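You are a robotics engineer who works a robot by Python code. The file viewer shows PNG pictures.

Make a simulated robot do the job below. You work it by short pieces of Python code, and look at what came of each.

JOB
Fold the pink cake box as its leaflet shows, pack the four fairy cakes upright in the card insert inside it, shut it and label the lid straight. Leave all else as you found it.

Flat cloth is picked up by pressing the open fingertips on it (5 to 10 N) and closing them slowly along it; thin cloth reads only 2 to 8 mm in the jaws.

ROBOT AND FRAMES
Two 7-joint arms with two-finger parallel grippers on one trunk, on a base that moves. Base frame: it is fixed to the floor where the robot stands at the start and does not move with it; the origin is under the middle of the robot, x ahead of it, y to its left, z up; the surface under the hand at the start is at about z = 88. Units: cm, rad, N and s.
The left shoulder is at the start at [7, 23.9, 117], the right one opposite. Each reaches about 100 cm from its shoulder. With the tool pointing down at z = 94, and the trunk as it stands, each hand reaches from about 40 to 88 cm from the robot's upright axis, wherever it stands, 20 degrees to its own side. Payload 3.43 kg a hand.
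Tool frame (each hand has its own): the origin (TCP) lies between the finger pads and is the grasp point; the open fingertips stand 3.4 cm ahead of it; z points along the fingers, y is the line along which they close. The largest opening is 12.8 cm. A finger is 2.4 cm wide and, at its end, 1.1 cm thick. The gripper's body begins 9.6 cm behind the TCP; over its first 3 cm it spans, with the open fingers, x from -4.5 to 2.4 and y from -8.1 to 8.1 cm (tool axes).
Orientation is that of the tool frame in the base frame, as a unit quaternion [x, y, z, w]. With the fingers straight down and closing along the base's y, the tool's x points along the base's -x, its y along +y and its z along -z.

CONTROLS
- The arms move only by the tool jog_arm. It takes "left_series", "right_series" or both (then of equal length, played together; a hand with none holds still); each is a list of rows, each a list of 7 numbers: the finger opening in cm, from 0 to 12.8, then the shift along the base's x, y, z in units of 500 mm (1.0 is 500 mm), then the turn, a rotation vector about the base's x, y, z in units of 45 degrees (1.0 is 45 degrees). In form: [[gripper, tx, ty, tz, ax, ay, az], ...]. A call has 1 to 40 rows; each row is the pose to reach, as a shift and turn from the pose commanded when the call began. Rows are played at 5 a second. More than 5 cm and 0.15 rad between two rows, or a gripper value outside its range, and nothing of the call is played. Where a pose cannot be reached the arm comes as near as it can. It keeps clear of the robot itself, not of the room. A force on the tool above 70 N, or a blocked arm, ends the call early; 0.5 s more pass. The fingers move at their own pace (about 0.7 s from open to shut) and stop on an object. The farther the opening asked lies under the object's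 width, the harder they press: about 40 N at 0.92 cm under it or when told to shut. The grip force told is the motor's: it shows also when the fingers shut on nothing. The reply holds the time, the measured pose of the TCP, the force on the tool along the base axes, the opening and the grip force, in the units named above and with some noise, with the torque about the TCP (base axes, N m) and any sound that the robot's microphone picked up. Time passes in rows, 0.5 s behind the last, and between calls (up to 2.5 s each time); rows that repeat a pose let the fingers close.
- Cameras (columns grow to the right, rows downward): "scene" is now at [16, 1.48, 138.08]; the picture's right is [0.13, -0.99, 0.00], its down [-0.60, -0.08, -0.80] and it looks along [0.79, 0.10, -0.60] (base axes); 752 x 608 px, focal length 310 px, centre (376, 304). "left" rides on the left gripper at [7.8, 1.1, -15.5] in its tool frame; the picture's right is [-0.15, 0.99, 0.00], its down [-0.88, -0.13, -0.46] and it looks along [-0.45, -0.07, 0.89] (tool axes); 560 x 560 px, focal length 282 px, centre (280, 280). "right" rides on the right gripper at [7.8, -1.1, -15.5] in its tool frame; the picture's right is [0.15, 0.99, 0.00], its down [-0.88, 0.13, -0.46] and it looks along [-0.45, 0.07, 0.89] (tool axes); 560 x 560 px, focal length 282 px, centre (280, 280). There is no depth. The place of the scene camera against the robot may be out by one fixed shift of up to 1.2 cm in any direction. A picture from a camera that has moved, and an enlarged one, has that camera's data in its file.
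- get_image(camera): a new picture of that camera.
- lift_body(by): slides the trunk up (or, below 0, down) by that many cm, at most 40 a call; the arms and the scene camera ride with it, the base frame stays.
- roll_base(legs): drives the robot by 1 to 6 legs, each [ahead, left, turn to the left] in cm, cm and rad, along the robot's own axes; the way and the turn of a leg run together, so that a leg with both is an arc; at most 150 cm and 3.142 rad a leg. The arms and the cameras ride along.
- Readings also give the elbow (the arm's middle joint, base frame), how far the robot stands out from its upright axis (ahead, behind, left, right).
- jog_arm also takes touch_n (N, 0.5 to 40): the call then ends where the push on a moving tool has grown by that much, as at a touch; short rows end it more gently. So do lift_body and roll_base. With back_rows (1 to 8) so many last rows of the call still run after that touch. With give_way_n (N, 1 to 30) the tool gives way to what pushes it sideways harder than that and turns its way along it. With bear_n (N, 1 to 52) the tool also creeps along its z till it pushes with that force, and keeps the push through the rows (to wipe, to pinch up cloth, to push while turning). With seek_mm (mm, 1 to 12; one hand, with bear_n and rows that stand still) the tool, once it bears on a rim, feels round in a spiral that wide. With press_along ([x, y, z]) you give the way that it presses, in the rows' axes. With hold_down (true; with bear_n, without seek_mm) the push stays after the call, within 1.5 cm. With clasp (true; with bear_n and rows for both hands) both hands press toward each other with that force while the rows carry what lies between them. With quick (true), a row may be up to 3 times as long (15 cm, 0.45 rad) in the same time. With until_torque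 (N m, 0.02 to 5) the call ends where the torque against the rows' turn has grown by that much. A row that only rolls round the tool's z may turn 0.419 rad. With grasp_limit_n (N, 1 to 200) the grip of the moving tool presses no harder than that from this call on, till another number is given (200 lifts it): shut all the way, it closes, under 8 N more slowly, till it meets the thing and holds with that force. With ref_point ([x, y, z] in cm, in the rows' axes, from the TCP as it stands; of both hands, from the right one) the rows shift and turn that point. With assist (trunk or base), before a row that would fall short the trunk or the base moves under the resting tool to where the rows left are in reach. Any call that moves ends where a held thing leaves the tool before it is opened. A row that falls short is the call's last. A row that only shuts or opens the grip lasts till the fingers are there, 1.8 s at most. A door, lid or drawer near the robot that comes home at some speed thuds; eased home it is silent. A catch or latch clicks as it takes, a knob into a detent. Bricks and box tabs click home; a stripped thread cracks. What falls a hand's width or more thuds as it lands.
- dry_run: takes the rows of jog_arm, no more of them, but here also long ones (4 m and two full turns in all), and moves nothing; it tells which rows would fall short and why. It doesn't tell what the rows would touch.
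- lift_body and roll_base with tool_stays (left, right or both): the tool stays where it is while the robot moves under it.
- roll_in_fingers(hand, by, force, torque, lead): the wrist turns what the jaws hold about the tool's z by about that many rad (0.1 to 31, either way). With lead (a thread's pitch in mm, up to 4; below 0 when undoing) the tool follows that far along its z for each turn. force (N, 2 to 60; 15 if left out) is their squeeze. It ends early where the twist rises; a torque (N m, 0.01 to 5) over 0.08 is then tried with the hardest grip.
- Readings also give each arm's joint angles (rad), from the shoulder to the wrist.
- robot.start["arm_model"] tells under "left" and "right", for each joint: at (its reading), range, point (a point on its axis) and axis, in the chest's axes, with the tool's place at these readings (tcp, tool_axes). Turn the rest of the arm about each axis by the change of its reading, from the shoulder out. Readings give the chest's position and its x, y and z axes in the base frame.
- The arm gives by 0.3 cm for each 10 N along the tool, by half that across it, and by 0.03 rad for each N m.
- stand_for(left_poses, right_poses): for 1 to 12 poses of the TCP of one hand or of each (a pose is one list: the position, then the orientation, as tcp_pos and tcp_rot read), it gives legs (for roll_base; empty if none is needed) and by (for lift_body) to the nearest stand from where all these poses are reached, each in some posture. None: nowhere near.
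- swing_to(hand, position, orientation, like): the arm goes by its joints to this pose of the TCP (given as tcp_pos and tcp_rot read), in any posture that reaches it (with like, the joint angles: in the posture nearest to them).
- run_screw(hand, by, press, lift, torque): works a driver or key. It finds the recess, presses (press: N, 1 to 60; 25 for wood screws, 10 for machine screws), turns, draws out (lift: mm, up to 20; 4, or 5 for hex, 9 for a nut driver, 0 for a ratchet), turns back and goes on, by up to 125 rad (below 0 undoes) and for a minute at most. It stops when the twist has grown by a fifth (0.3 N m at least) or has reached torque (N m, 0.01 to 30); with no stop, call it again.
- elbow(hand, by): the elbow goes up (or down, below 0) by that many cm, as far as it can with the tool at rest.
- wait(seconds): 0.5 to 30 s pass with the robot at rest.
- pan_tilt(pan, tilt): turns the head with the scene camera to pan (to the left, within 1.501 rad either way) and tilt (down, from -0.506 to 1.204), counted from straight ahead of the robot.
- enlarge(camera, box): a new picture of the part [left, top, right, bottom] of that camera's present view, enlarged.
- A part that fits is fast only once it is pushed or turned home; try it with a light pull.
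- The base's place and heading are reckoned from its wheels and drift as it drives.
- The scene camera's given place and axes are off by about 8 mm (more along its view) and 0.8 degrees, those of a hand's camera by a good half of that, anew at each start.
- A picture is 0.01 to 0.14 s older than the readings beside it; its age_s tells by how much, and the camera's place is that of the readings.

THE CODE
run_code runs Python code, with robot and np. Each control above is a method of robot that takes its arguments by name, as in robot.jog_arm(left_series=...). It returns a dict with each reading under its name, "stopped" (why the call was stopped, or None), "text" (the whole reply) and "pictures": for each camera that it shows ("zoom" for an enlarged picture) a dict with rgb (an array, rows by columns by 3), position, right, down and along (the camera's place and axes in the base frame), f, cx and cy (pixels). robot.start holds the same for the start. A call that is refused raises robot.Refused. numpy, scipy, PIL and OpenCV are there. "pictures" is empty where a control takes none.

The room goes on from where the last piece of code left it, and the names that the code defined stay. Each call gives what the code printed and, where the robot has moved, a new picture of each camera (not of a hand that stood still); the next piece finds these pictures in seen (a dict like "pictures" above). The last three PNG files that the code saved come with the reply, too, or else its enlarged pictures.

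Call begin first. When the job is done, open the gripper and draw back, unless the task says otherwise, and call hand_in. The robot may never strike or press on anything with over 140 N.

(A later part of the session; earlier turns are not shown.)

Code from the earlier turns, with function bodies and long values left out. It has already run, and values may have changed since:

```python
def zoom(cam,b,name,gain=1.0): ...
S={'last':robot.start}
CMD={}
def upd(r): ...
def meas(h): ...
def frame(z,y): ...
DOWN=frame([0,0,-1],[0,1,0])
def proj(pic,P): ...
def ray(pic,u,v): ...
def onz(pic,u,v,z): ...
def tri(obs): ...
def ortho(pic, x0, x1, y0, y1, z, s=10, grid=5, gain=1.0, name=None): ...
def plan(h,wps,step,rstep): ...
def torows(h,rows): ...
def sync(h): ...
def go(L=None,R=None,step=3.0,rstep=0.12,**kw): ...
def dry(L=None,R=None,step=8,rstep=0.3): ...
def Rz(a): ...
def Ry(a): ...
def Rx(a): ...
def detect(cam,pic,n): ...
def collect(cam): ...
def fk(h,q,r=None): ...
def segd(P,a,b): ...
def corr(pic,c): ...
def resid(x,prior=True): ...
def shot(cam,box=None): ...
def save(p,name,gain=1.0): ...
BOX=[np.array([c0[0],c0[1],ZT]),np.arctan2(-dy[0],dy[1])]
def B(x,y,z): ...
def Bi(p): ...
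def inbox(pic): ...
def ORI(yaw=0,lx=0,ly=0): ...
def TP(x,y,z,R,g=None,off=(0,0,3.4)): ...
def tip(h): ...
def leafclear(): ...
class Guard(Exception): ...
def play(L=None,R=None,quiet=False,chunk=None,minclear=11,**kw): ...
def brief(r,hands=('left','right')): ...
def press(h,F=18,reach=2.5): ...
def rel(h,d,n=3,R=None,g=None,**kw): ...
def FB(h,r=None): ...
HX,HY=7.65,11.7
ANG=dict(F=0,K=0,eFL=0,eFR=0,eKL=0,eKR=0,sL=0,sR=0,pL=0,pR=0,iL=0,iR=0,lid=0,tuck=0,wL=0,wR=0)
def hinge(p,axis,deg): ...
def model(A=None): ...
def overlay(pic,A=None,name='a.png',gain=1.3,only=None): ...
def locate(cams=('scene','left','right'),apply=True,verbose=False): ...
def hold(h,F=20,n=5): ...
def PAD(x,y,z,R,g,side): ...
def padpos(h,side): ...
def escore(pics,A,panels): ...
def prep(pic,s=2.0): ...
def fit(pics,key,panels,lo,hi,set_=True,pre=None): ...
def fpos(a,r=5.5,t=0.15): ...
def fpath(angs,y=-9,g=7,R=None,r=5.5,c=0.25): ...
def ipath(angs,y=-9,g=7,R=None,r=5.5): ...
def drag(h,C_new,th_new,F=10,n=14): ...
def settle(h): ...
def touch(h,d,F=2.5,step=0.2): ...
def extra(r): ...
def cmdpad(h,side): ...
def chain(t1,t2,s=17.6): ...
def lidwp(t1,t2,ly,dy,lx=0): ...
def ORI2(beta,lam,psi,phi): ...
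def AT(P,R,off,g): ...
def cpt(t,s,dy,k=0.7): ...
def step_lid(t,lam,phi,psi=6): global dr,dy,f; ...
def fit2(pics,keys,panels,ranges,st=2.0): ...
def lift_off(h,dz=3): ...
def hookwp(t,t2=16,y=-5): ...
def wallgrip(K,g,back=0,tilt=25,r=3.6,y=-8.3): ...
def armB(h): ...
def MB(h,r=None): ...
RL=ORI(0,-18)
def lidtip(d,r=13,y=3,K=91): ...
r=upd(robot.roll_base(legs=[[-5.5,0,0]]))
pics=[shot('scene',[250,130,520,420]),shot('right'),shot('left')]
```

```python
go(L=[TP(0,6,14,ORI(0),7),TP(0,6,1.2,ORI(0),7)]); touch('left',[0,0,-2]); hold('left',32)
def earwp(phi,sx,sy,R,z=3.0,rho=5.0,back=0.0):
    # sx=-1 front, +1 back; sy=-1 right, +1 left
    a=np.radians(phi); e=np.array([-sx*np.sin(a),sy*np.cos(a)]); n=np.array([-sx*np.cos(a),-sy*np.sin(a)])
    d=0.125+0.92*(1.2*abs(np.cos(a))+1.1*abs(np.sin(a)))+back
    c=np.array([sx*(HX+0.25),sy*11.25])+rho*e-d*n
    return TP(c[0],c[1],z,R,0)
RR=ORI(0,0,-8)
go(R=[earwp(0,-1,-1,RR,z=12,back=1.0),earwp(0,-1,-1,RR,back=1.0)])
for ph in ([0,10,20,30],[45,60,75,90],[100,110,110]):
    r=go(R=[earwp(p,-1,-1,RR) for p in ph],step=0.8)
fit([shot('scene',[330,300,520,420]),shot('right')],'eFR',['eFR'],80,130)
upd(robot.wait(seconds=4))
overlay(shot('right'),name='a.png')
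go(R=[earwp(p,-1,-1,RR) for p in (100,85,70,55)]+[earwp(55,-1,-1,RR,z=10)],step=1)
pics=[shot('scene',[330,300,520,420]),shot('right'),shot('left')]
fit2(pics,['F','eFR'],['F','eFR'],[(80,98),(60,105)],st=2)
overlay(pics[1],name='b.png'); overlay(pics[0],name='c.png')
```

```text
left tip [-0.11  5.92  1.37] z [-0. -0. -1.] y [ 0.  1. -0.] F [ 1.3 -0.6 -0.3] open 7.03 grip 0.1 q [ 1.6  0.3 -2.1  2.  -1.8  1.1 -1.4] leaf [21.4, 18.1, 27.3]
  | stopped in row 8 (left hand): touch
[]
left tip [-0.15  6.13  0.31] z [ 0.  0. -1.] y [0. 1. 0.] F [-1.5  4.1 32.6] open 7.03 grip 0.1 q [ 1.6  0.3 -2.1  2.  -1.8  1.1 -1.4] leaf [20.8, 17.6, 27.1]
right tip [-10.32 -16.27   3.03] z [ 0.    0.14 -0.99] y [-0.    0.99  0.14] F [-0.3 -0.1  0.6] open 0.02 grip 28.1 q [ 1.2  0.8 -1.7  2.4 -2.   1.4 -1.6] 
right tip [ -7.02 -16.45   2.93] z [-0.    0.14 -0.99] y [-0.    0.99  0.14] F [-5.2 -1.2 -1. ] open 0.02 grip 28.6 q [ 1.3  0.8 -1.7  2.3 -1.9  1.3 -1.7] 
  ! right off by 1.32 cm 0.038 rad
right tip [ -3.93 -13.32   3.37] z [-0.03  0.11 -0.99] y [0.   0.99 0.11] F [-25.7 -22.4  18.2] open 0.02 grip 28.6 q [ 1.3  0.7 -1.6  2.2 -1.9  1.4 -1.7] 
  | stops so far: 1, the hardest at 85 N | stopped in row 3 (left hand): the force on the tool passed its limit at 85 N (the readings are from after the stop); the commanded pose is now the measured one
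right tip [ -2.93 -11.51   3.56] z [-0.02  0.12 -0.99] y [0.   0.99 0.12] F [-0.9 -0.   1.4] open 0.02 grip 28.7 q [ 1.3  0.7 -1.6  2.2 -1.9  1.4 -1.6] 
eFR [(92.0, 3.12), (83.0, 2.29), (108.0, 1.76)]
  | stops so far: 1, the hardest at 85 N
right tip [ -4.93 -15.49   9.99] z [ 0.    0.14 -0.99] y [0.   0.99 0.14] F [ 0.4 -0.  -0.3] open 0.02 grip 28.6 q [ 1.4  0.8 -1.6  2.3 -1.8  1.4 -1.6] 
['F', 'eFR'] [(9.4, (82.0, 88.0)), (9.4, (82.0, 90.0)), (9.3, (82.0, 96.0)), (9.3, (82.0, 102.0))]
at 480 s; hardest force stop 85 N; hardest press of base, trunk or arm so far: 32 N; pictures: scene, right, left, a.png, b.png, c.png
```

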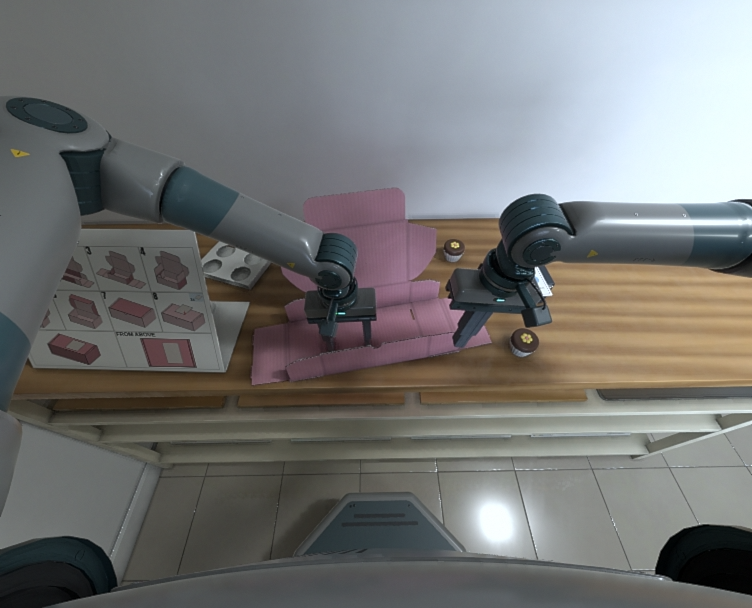

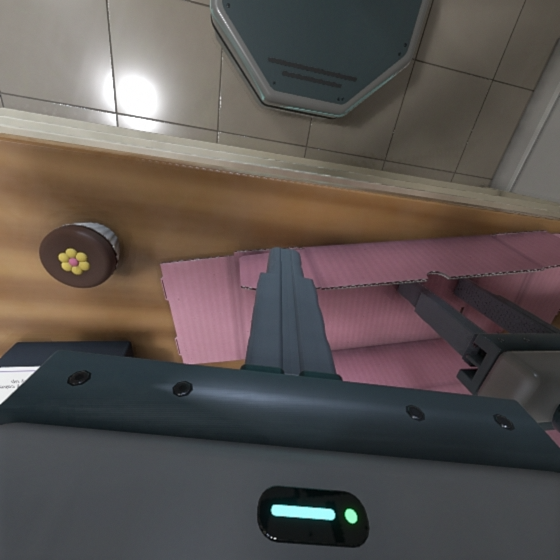

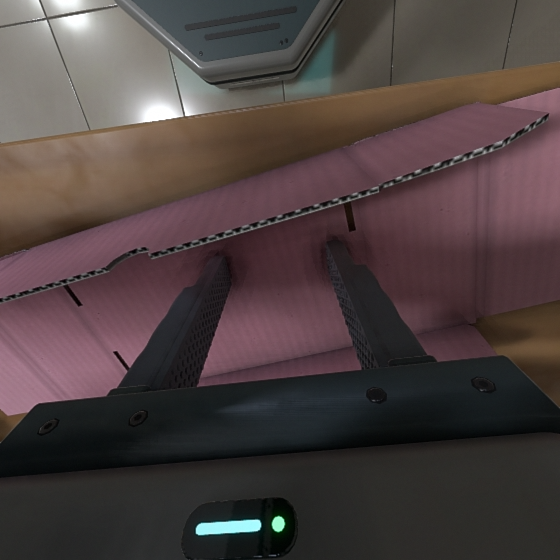

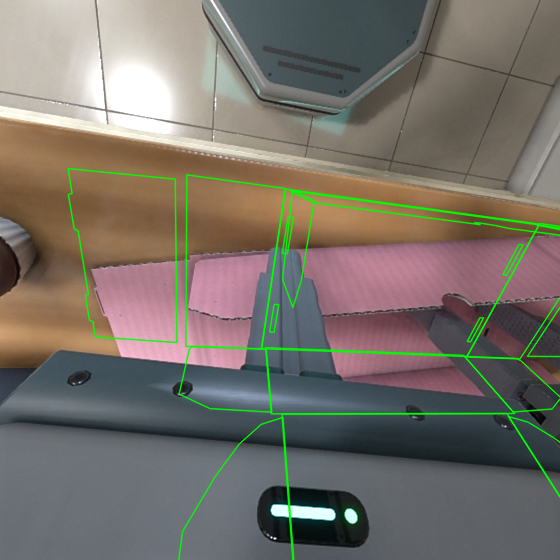

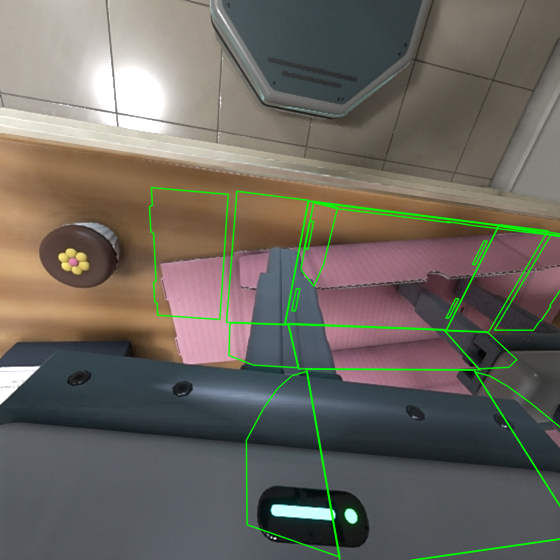

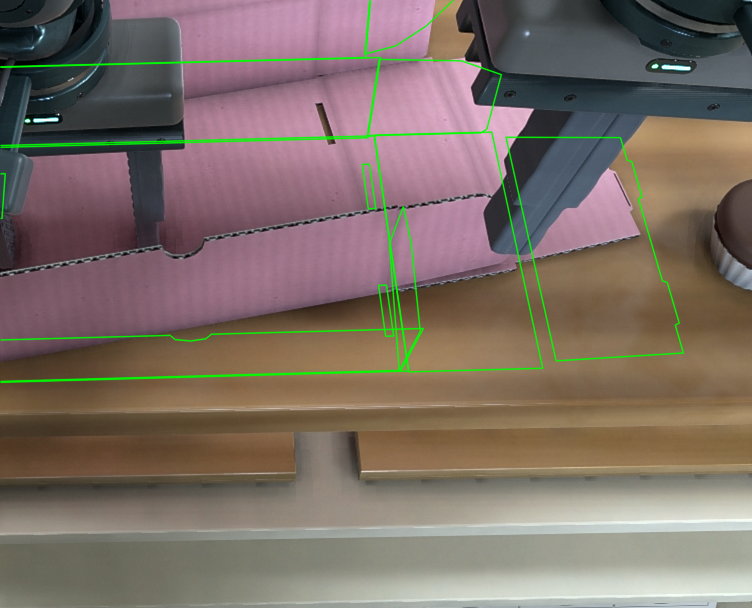

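```python
print(S['last']['text'])
go(R=[TP(-6,-20,18,ORI(0,0,-8),12.8)])
lift_off('left',4); print(tip('left'))
go(L=[(CMD['left'][0]+[0,0,10],)])
sc=shot('scene',[230,180,520,410]); save(sc,'a.png',1.3)
ortho(inbox(shot('left')),-14,20,-32,32,0.25,s=14,grid=2,name='b.png',gain=1.5);
ortho(inbox(shot('right')),-14,20,-32,32,0.25,s=14,grid=2,name='c.png',gain=1.3);
```

```text
time: 480.5
left_tcp_pos: [49.46, -7.84, 91.87]
left_tcp_rot: [-0.059, 0.998, -0.009, 0.01]
left_wrist_force: [-0.1, -0.4, 2.8]
left_moment: [0.15, 0.05, -0.01]
left_opening: 7.06
left_grasp_force: 0.5
left_joint angles: [1.623, 0.353, -2.129, 1.99, -1.785, 1.042, -1.431]
left_elbow: [45.58, 21.68, 132.42]
right_tcp_pos: [46.28, -30.59, 101.38]
right_tcp_rot: [-0.052, 0.996, 0.072, -0.003]
right_wrist_force: [0.4, 0.0, -0.3]
right_moment: [0.01, 0.02, 0.0]
right_opening: 0.02
right_grasp_force: 28.6
right_joint angles: [1.368, 0.808, -1.559, 2.314, -1.759, 1.422, -1.649]
right_elbow: [44.03, -67.62, 125.89]
right joints allow a turn about the tool's z of: [4.712, -1.396]
trunk travel left (down, up): [-80.1, 13.9]
robot x, y, heading: [0.66, -18.98, 0.092]
stands out: [56.7, 29.9, 43.8, 59.7]
chest position: [1.38, -18.85, 132.22]
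chest axes: [[0.9957, 0.0929, -0.0039], [-0.0929, 0.9957, 0.0007], [0.0039, -0.0003, 1.0]]
head pan, tilt: [0.0, 0.918]
hardest press of base, trunk or arm so far: 32 N
stops so far: 1, the hardest at 85 N
  | stops so far: 1, the hardest at 85 N
right tip [ -6.05 -20.2   18.02] z [ 0.01  0.15 -0.99] y [0.   0.99 0.15] F [-0.2 -0.1  0.6] open 12.76 grip 0.0 q [ 1.5  0.9 -1.5  2.4 -1.5  1.5 -1.7] 
[0.66 6.19 4.25]
  | stops so far: 1, the hardest at 85 N
left tip [ 0.5   6.17 14.24] z [ 0.02 -0.02 -1.  ] y [-0.01  1.   -0.03] F [-0.3  0.  -0.4] open 7.05 grip 0.1 q [ 1.8  0.4 -2.   2.1 -1.5  1.2 -1.5] leaf [29.7, 25.8, 27.2]
at 485 s; hardest press of base, trunk or arm so far: 32 N; pictures: scene, right, left, a.png, b.png, c.png
```

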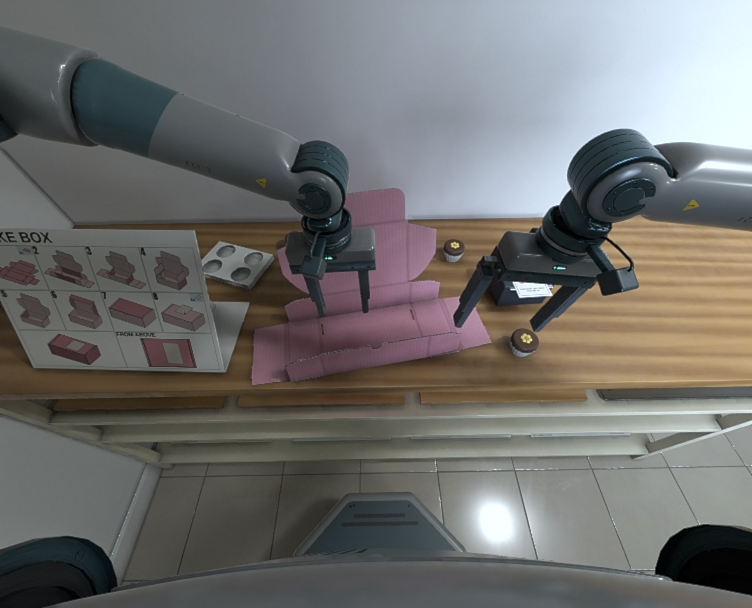

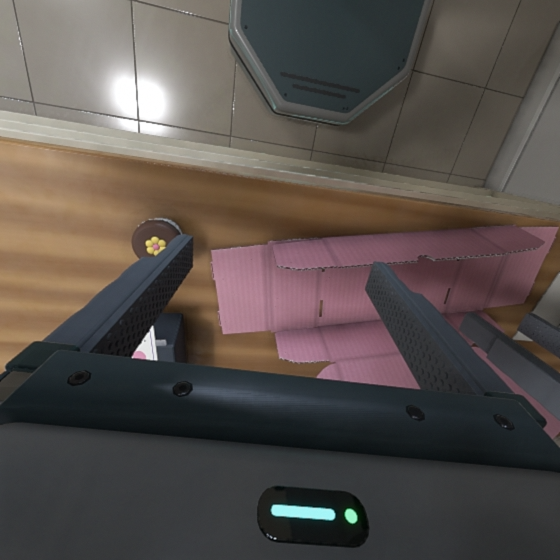

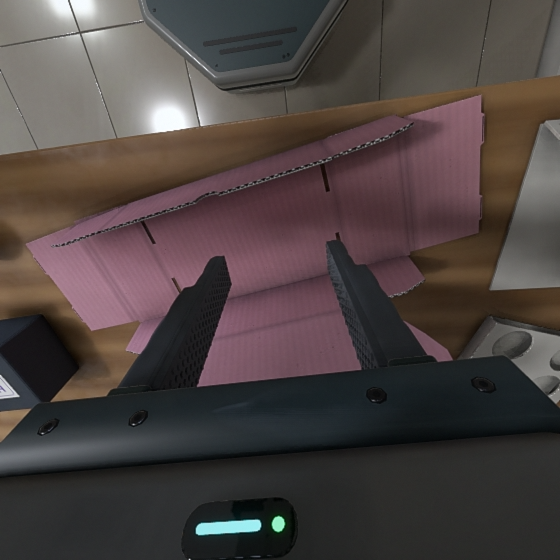

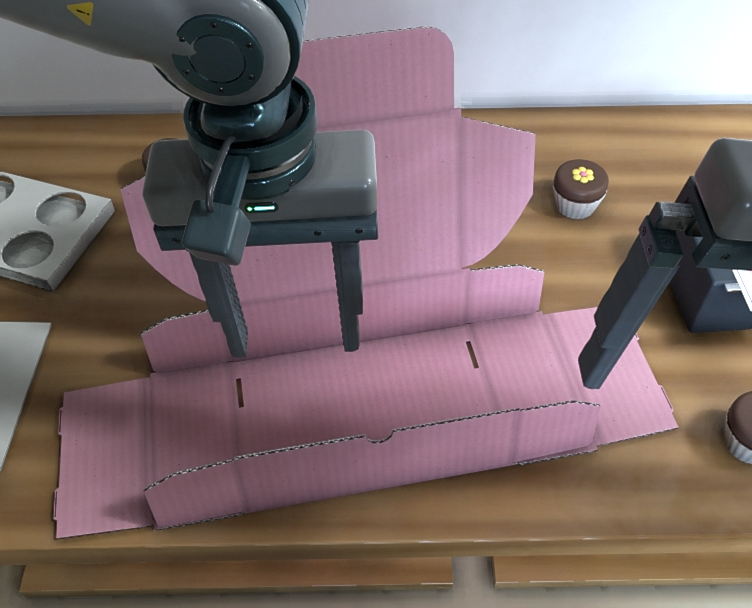

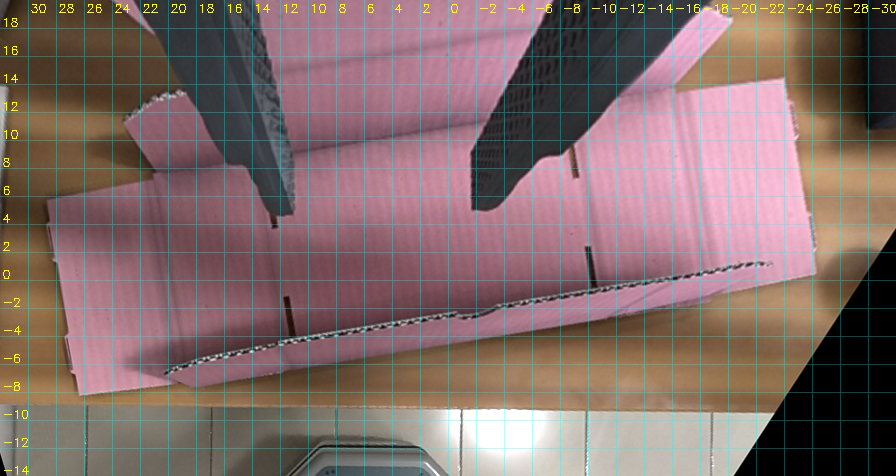

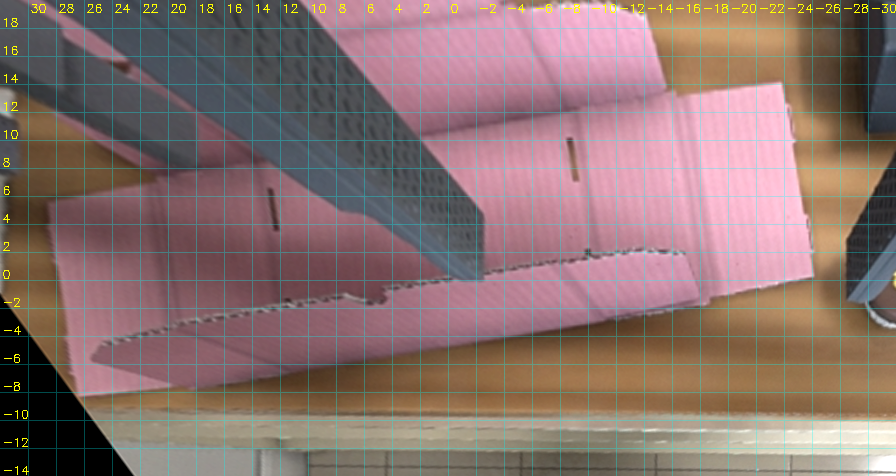

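```python
def extra(r):
    keys=('time','left_','right_','trunk travel','robot x','stands out','chest','head pan','left joints allow','right joints allow','at ','hardest press of base, trunk or arm so far: 32 N','stops so far: 1, the hardest at 85 N')
    return [l.replace('the force on the tool changed by as much as was asked; the commanded pose now lies on the row\'s line, as far along as the tool got','touch') for l in r['text'].split('\n') if l.strip() and not l.startswith(keys)]
HOME=[BOX[0].copy(),BOX[1]]
BOX[0]=B(3.05,2.1,0); BOX[1]+=np.radians(9.4)
ANG.update(F=100,eFR=5)
go(L=TP(-2,12,22,ORI(-9),7))
locate(verbose=True)
pics=[shot('scene',[250,130,520,420]),shot('right'),shot('left')]
fit(pics,'F',['F','eFL'],88,120); fit(pics,'eFR',['eFR'],-10,30)
fit2(pics,['K','lid'],['eKL','eKR','wL','wR','tuck'],[(80,98),(-22,-6)],st=1.5)
overlay(pics[1],name='a.png'); overlay(pics[0],name='b.png')
save(shot('scene',[400,320,500,385]),'c.png',1.3)
```

```text
left tip [-1.91 12.03 21.94] z [ 0.  0. -1.] y [0.15 0.99 0.  ] F [-0.4 -0.5 -0.2] open 7.05 grip 0.1 q [ 2.   0.6 -2.   2.2 -1.4  1.3 -1.6] leaf [36.4, 29.9, 21.4]
scene sBL [-0.33 -0.76] 1.24
scene sBR [-0.31 -0.73] 1.2
left sFL [-0.24 -0.9 ] 1.65
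left sBL [-0.21 -0.89] 1.44
left sBR [-0.14 -0.93] 1.3
right sBL [-0.41 -0.99] 0.98
right sBR [-0.39 -0.82] 1.19
shift [-0.29 -0.86] turn deg 0.06 n 7 err 0.17
F [(100.0, 24.49), (89.0, 20.44)]
eFR [(-3.0, 9.23)]
['K', 'lid'] [(44.1, (81.5, -11.5)), (43.8, (80.0, -8.5)), (43.8, (81.5, -10.0)), (43.8, (83.0, -13.0))]
at 487 s; hardest press of base, trunk or arm so far: 32 N; pictures: scene, left, a.png, b.png, c.png
```

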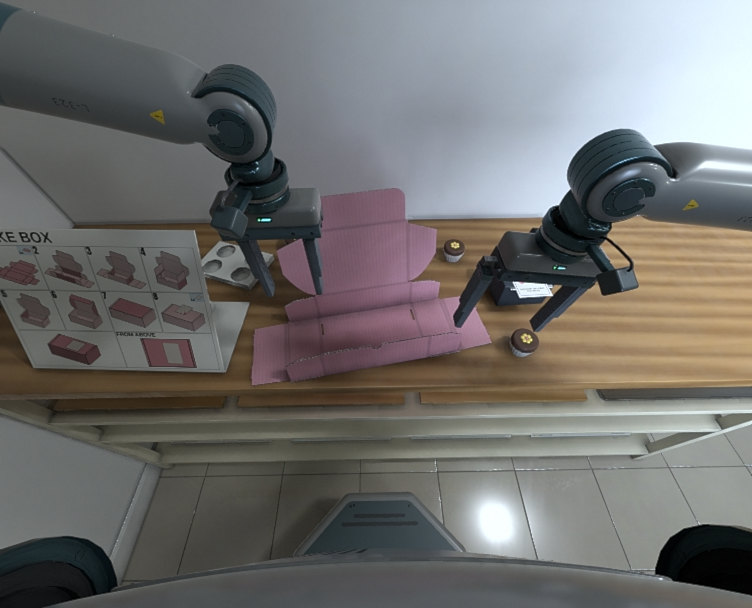

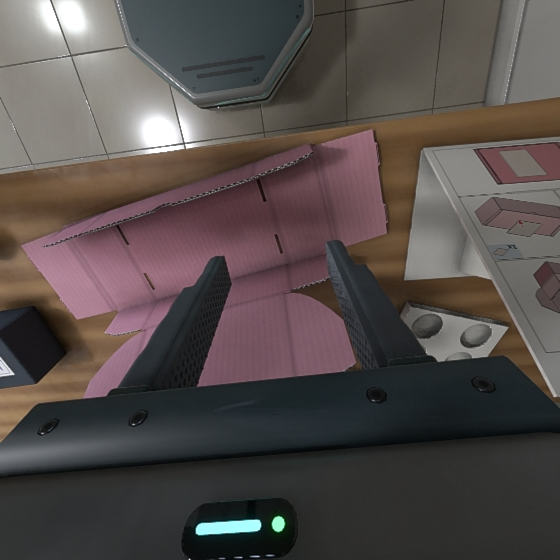

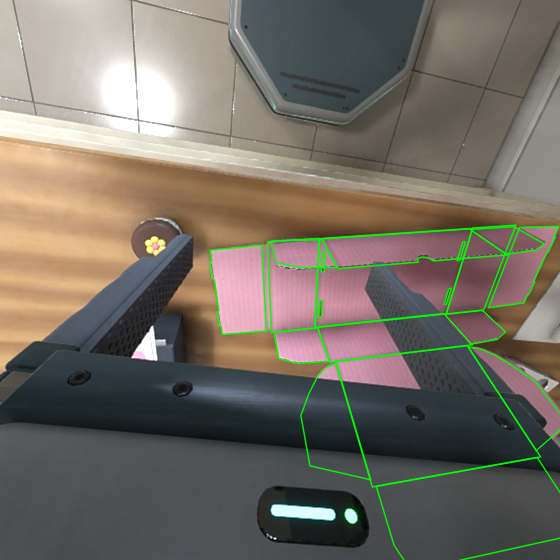

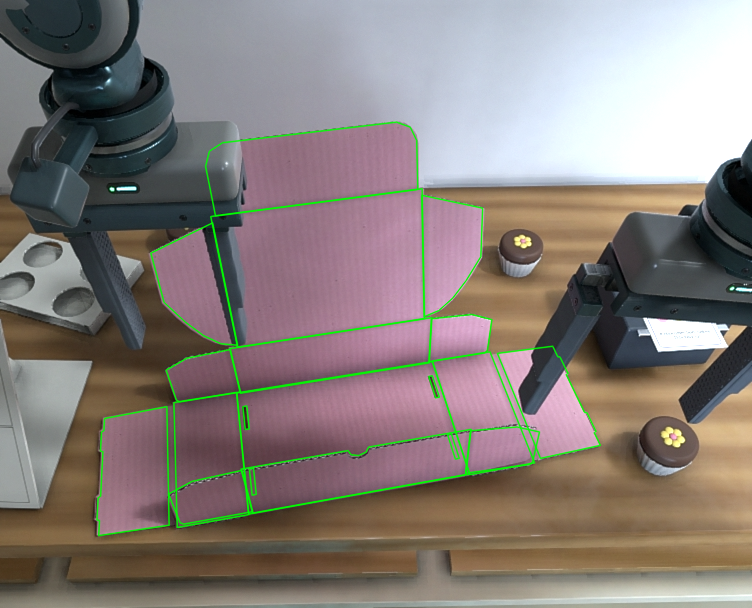

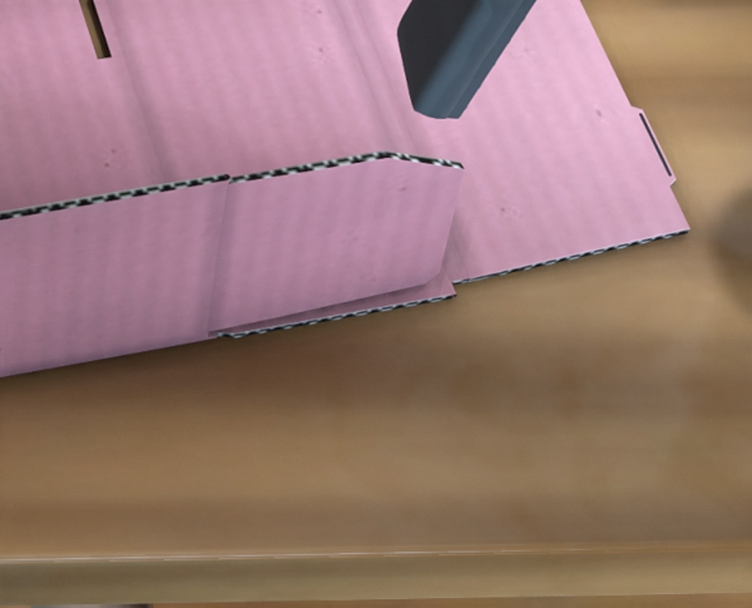

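```python
def fgrip(F,g,back=0,r=3.2,y=-6):
    R=Rz(BOX[1])*Ry(np.radians(F-90))*Rz(-np.pi/2)*DOWN
    a=np.radians(F); P=B(-HX-r*np.cos(a),y,0.12+r*np.sin(a))
    return (P-R.apply([0,0,3.4+back]),R,g)
def movebox(h,C_new,th_new,step=1.0,dz=0.0,**kw):
    p,R,g=CMD[h]; C0,t0=BOX[0].copy(),BOX[1]; loc=Bi(p); rows=[]
    n=int(max(np.linalg.norm(C_new-C0)/step,abs(th_new-t0)/0.03,2))+1
    for t in list(np.linspace(0,1,n+1)[1:])+[1]:
        th=t0+(th_new-t0)*t; C=C0+(C_new-C0)*t
        rows.append((C+Rz(th).apply(loc)+[0,0,dz if t<1 else 0],Rz(th-t0)*R,g))
    r=play(**{'L' if h=='left' else 'R':rows},quiet=True,**kw)
    BOX[0]=np.array(C_new,float); BOX[1]=th_new; brief(r,[h]); return r
go(L=TP(-2,16,24,ORI(-9),7),quiet=True)
go(R=[fgrip(100,4,12),fgrip(100,4,6)]); print(settle('right'))
go(R=[fgrip(100,4,0)],step=1,touch_n=6)
go(R=[fgrip(100,0,0)]*6,grasp_limit_n=25)
Cn=HOME[0]+Rz(HOME[1]).apply([2.0,-0.5,0])
movebox('right',Cn,0.095)
locate()
overlay(shot('scene',[250,130,520,420]),name='b.png')
```

```text
right tip [-6.21 -6.26  9.06] z [-0.17 -0.01 -0.98] y [ 0.98  0.   -0.17] F [-1.1  1.4  0.9] open 4.0 grip 0.0 q [ 1.4  0.4 -1.6  2.  -1.6  1.5 -0.2] 
[-0.09 -0.29 -0.08]
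right tip [-7.15 -5.79  3.37] z [-0.17  0.   -0.98] y [ 0.98 -0.   -0.17] F [-1.   0.3  0.8] open 4.0 grip 0.0 q [ 1.4  0.4 -1.7  2.  -1.7  1.5 -0.2] 
right tip [-7.19 -5.75  3.39] z [-0.18  0.   -0.98] y [ 0.98 -0.01 -0.18] F [0.1 0.5 1. ] open 0.25 grip 25.0 q [ 1.4  0.4 -1.7  1.9 -1.7  1.5 -0.2] 
right tip [-7.17 -5.82  3.46] z [-0.17  0.   -0.99] y [ 0.99 -0.   -0.17] F [-0.4 -0.2  0.4] open 0.25 grip 24.7 q [ 1.3  0.5 -1.7  2.  -1.7  1.5  0. ] 
shift [-0.08  0.08] turn deg 0.03 n 4 err 0.17
at 502 s; hardest press of base, trunk or arm so far: 32 N; pictures: scene, right, left, b.png
```

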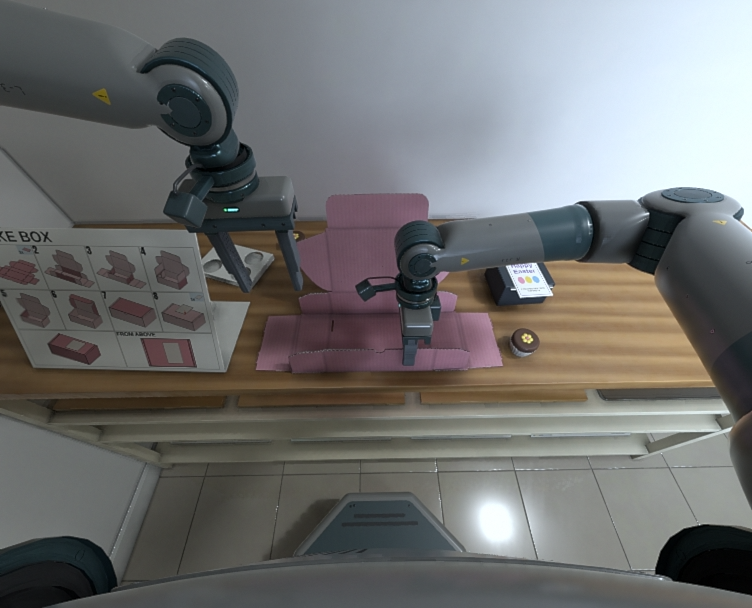

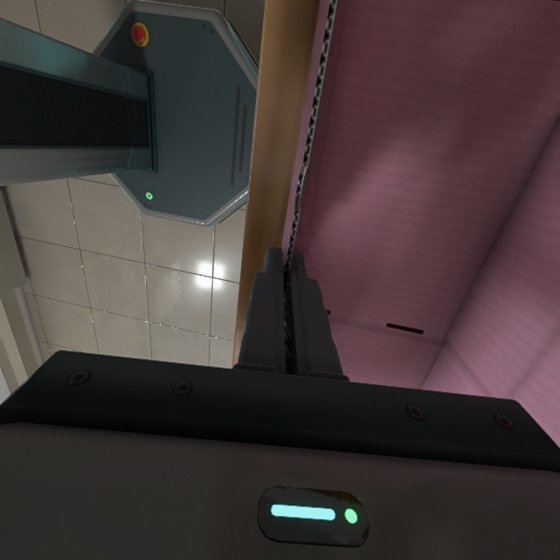

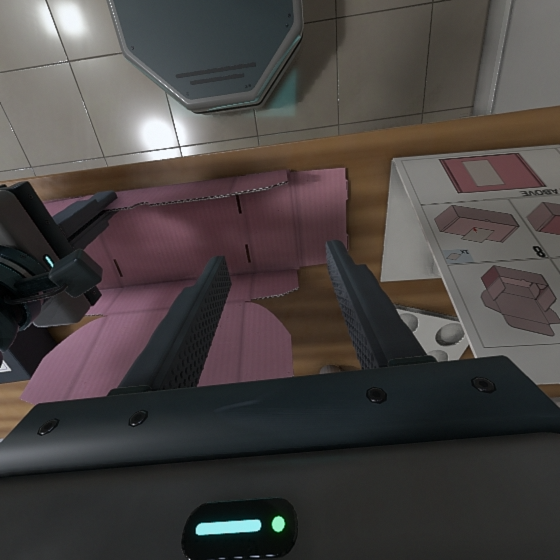

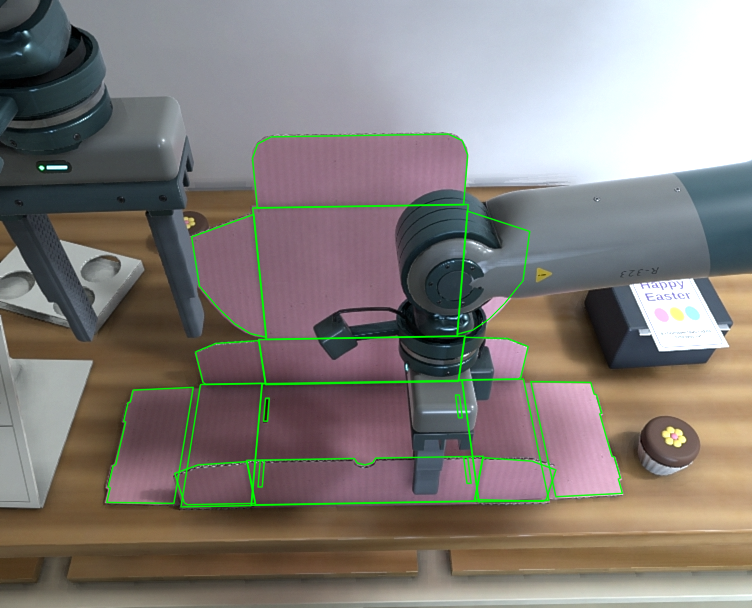

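```python
def fgrip2(F,g,back=0): return fgrip(F,g,back,r=3.35,y=-5.9)
print(np.round(CMD['right'][0]-fgrip2(100,0)[0],2))
go(R=[fgrip2(90,0)]*2,rstep=0.04)
go(L=[TP(3,9,14,ORI(0),3),TP(3,7.5,1.5,ORI(0),3)]); touch('left',[0,0,-2]); hold('left',10)
for F in (84,77,77,77,82,87):
    r=go(R=[fgrip2(F,0)]*3,rstep=0.04,quiet=True,touch_n=12); print(F,FB('right'),MB('right'))
go(R=[fgrip2(87,1.2),fgrip2(87,3),fgrip2(87,3)],quiet=True)
go(R=[fgrip2(87,3,7)],quiet=True)
pics=[shot('scene',[250,130,520,420]),shot('right'),shot('left')]
fit(pics,'F',['F','eFL'],80,105)
overlay(pics[1],name='a.png'); overlay(pics[0],name='b.png')
```

```text
[ 0.07 -0.18 -0.15]
right tip [-7.71 -5.92  3.59] z [-0.  0. -1.] y [ 1.   -0.01 -0.  ] F [-0.6 -0.6 -0.4] open 0.25 grip 24.7 q [ 1.3  0.4 -1.7  2.2 -1.9  1.5  0.2] 
left tip [2.96 7.53 1.62] z [-0.  0. -1.] y [-0.01  1.    0.  ] F [0.6 0.3 0. ] open 3.03 grip 0.0 q [ 1.6  0.4 -2.1  1.9 -1.7  1.1 -1.6] leaf [21.2, 16.8, 26.1]
  | stopped in row 8 (left hand): touch
[]
left tip [2.95 7.39 0.26] z [-0.  0. -1.] y [-0.01  1.    0.  ] F [-1.7  2.6 10.9] open 3.03 grip 0.1 q [ 1.6  0.4 -2.1  1.8 -1.7  1.1 -1.6] leaf [20.6, 16.1, 25.8]
84 [ 0.2  0.4 -4.7] [-0.19 -0.01  0.05]
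77 [ 1.4  0.7 -4.5] [-0.22  0.02 -0.03]
77 [ 3.   1.8 -4.9] [-0.19 -0.    0.02]
77 [ 2.2  2.  -4.9] [-0.23 -0.01  0.03]
82 [ 0.9 -0.5 -3.5] [-0.08 -0.03  0.03]
87 [ 1.4  1.2 -3.7] [-0.01 -0.1  -0.03]
F [(86.0, 18.16), (97.0, 13.25)]
at 521 s; hardest press of base, trunk or arm so far: 32 N; pictures: scene, right, left, a.png, b.png
```

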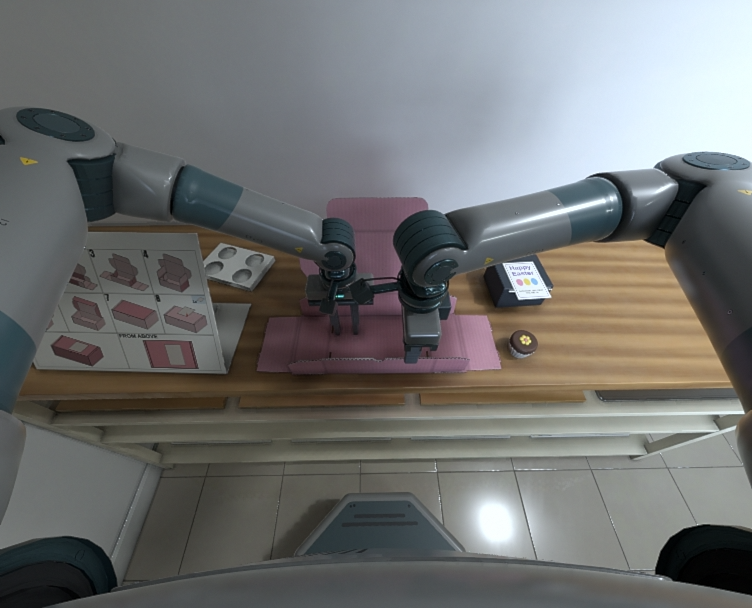

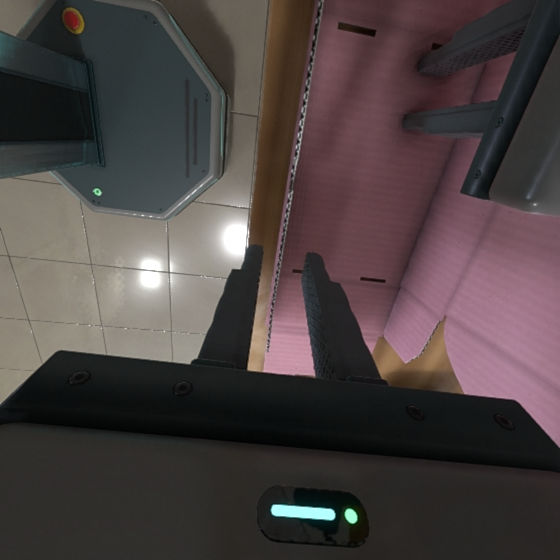

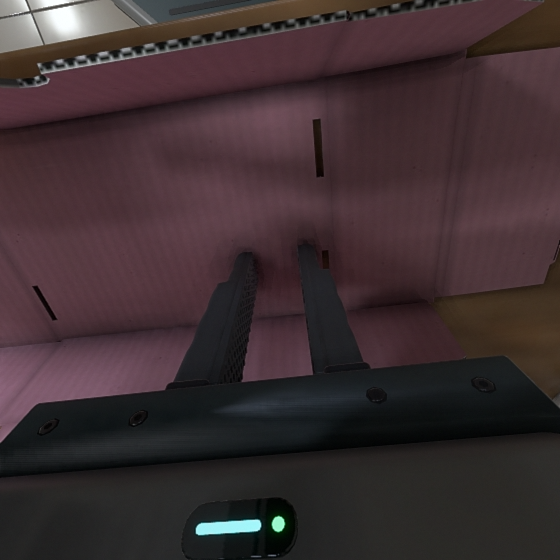

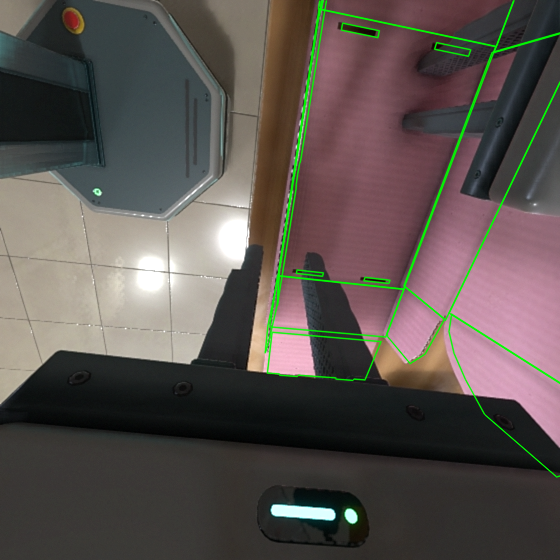

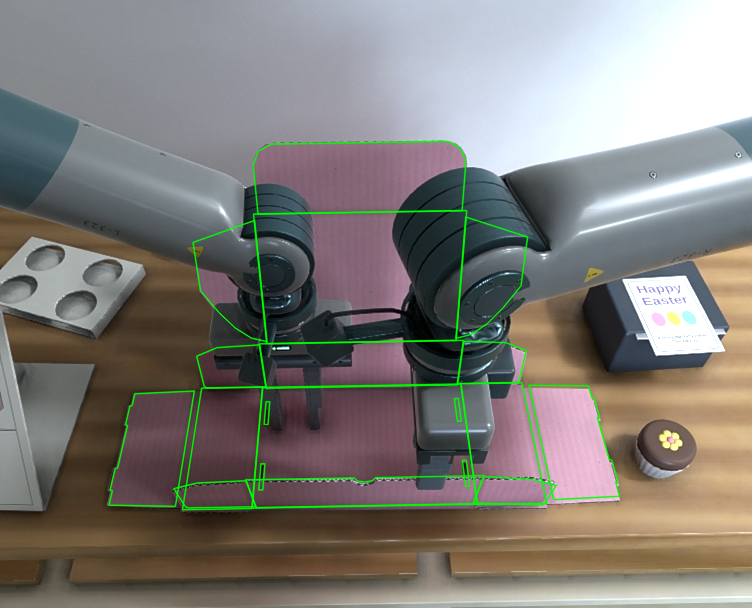

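```python
def eargrip(phi,sx,sy,g,back=0,tilt=90,rho=4.3,r=2.6,W=88):
    # pinch pose on a corner flap; sx -1 front/+1 back, sy -1 right/+1 left; W: wall angle
    Rw=Ry(np.radians(sx*(90-W)))
    Rp=Rz(np.radians(phi)*sx*sy)
    R=Rz(BOX[1])*Rw*Rp*Rx(-sy*np.radians(90-tilt))*Rz(sy*np.pi/2)*DOWN
    P=np.array([sx*HX,sy*11.25,0.12])+(Rw*Rp).apply([0,sy*rho,r])
    return (B(*P)-R.apply([0,0,3.4+back]),R,g)
locate()
dry(R=[eargrip(5,-1,-1,3,8),eargrip(5,-1,-1,3)]+[eargrip(p,-1,-1,3) for p in (30,60,90,115)])
go(R=[eargrip(5,-1,-1,3.5,8),eargrip(5,-1,-1,3.5,5.5)],quiet=True); settle('right')
go(R=[eargrip(5,-1,-1,3.5,0)],step=1,touch_n=5)
go(R=[eargrip(5,-1,-1,0)]*6,grasp_limit_n=25)
for p in (20,40,60,80,95,108):
    r=go(R=[eargrip(p,-1,-1,0)]*2,rstep=0.1,quiet=True,touch_n=10); print(p,FB('right'),MB('right'))
    if r['stopped']: break
overlay(shot('left'),dict(F=88,eFR=p),name='a.png'); overlay(shot('scene',[300,280,520,420]),dict(F=88,eFR=p),name='b.png')
```

```text
shift [-0.22  0.07] turn deg -0.74 n 3 err 0.14
every row is in reach
right tip [ -7.53 -15.54   2.79] z [ 0.04 -0.   -1.  ] y [1.   0.09 0.04] F [-0.8 -0.  -0.4] open 3.46 grip 0.1 q [ 1.3  0.7 -1.8  2.3 -2.   1.4 -0. ] 
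right tip [ -7.51 -15.54   2.8 ] z [ 0.04 -0.   -1.  ] y [1.   0.09 0.04] F [-0.4  0.9  1.5] open 0.22 grip 24.7 q [ 1.3  0.7 -1.8  2.3 -2.   1.4 -0. ] 
20 [-0.7 -0.8  2.7] [-0.01  0.09 -0.02]
40 [-1.2 -1.   3.7] [-0.04  0.17  0.  ]
60 [-2.5 -0.7  3.3] [-0.02  0.26  0.04]
80 [-2.1 -2.   3.3] [-0.02  0.26  0.01]
95 [-3.2 -4.2  2.7] [-0.05  0.27  0.12]
108 [-1.6 -5.8  3.5] [-0.07  0.2   0.13]
at 537 s; hardest press of base, trunk or arm so far: 32 N; pictures: scene, right, a.png, b.png
```

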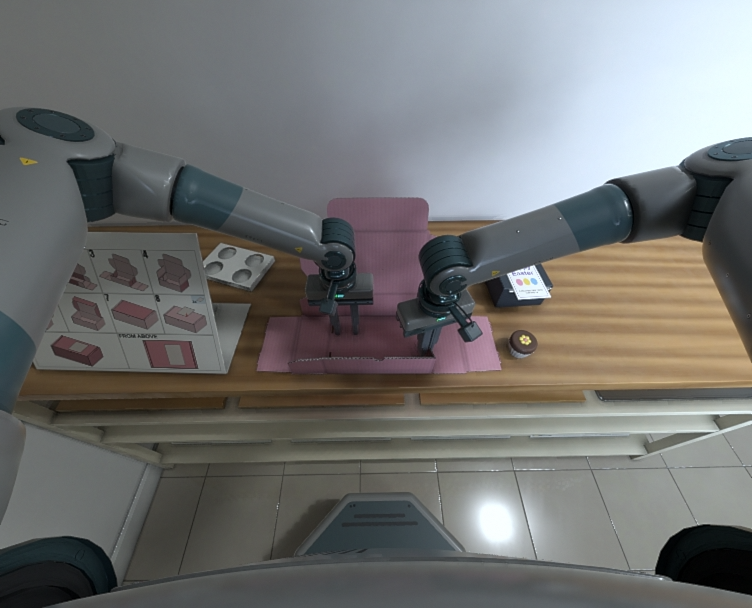

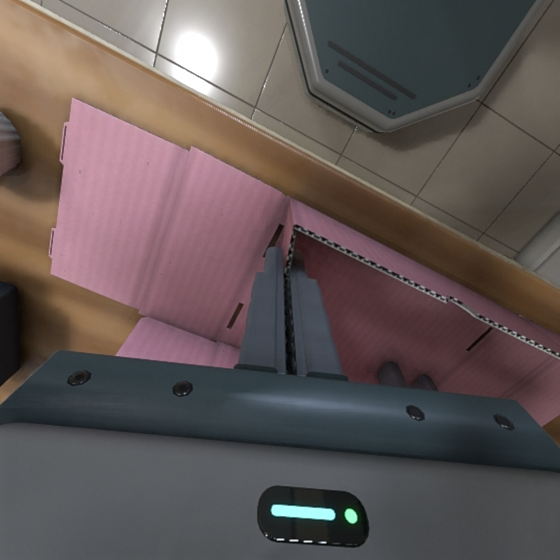

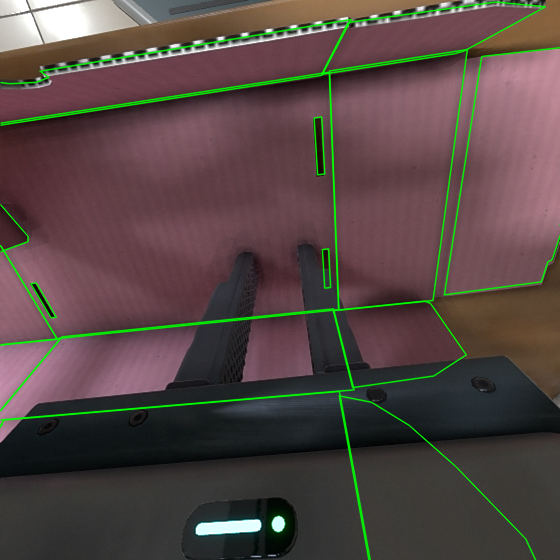

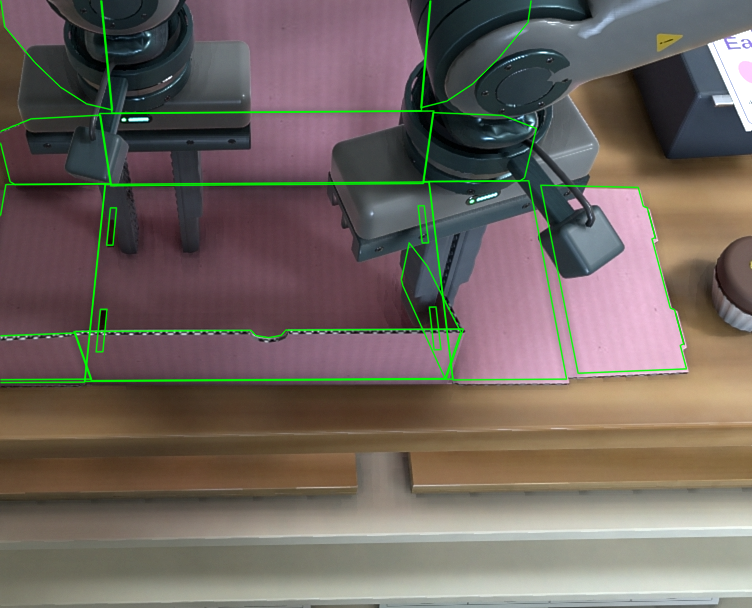

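```python
upd(robot.wait(seconds=7))
go(R=[eargrip(97,-1,-1,0),eargrip(86,-1,-1,0)],rstep=0.08,quiet=True,touch_n=10)
go(R=[eargrip(86,-1,-1,1.2),eargrip(86,-1,-1,3.5),eargrip(86,-1,-1,3.5)],quiet=True)
go(R=[eargrip(86,-1,-1,3.5,8)],quiet=True)
locate()
pics=[shot('scene',[300,280,520,420]),shot('right',[180,150,380,350])]
fit2(pics,['F','eFR'],['F','eFR'],[(82,94),(64,100)],st=1.5)
overlay(pics[1],name='a.png'); overlay(pics[0],name='b.png')
dry(R=[eargrip(0,1,-1,4,16,tilt=55,rho=3.4,r=2.8,W=82),eargrip(0,1,-1,4,0,tilt=55,rho=3.4,r=2.8,W=82)]+[eargrip(p,1,-1,0,tilt=55,rho=3.4,r=2.8) for p in (30,60,90,110)])
```

```text
shift [ 0.05 -0.08] turn deg -0.26 n 4 err 0.11
['F', 'eFR'] [(12.1, (88.0, 85.0)), (11.9, (88.0, 83.5)), (11.9, (88.0, 80.5)), (11.5, (88.0, 82.0))]
every row is in reach
at 549 s; hardest press of base, trunk or arm so far: 32 N; pictures: scene, right, a.png, b.png
```

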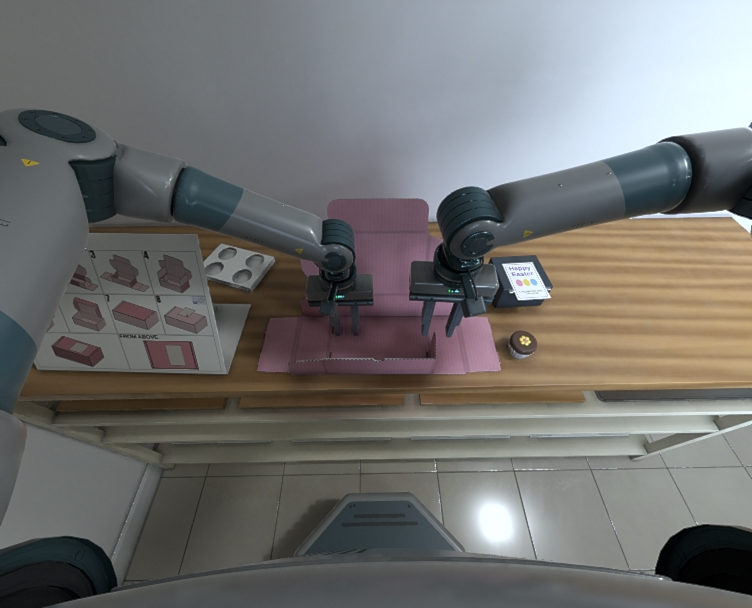

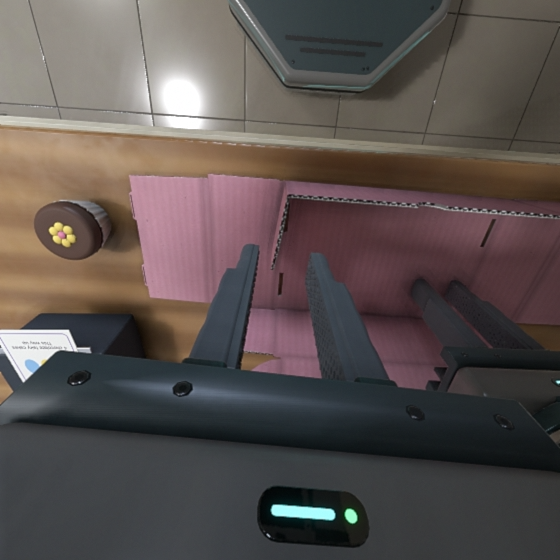

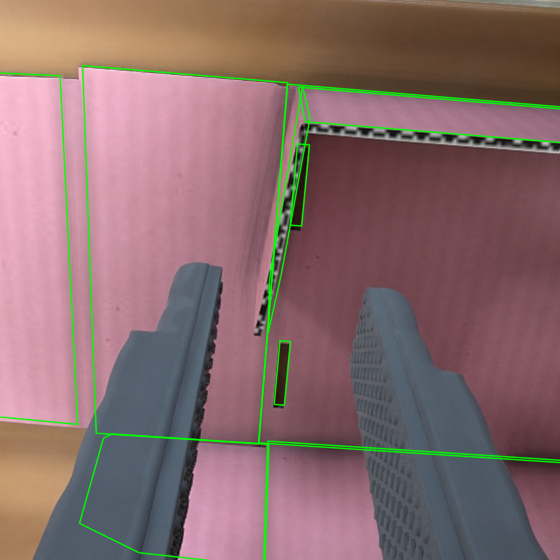

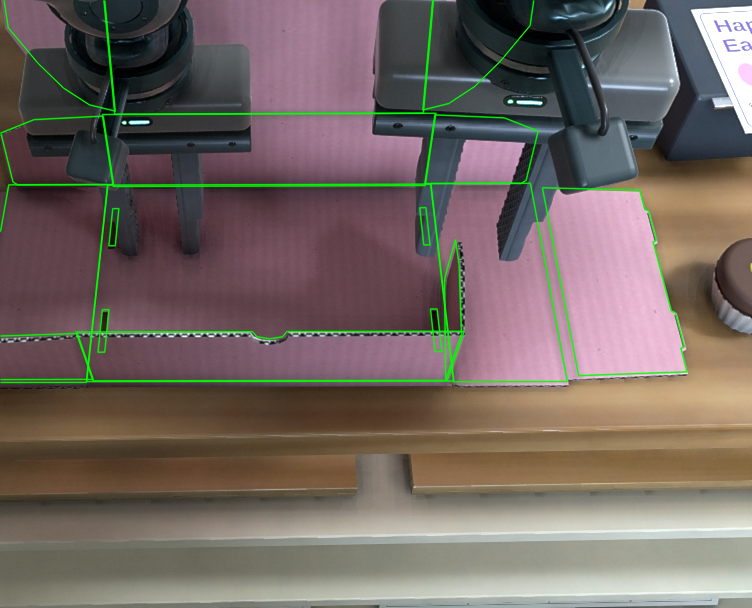

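```python
ANG.update(F=88,eFR=82)
def kg(p,sy,g,back=0,W=88): return eargrip(p,1,sy,g,back,tilt=55,rho=3.4,r=2.9,W=W)
go(R=[TP(-3,-24,16,CMD['right'][1],4),kg(0,-1,4,16,W=83),kg(0,-1,4,9,W=83)]); print(settle('right'),armB('right'))
pics=[shot('right')]
overlay(pics[0],name='a.png')
```

```text
right tip [  8.87 -19.85  10.27] z [-0.09  0.57 -0.82] y [ 0.99 -0.   -0.12] F [0.  0.3 0.4] open 4.02 grip 0.0 q [ 1.4  0.9 -1.7  1.7 -1.1  1.  -1. ] 
[-0.    0.06  0.03] {'elbow': array([-14., -56.,  42.]), 'wrist': array([ 11., -35.,  33.])}
at 555 s; hardest press of base, trunk or arm so far: 32 N; pictures: scene, right, a.png
```

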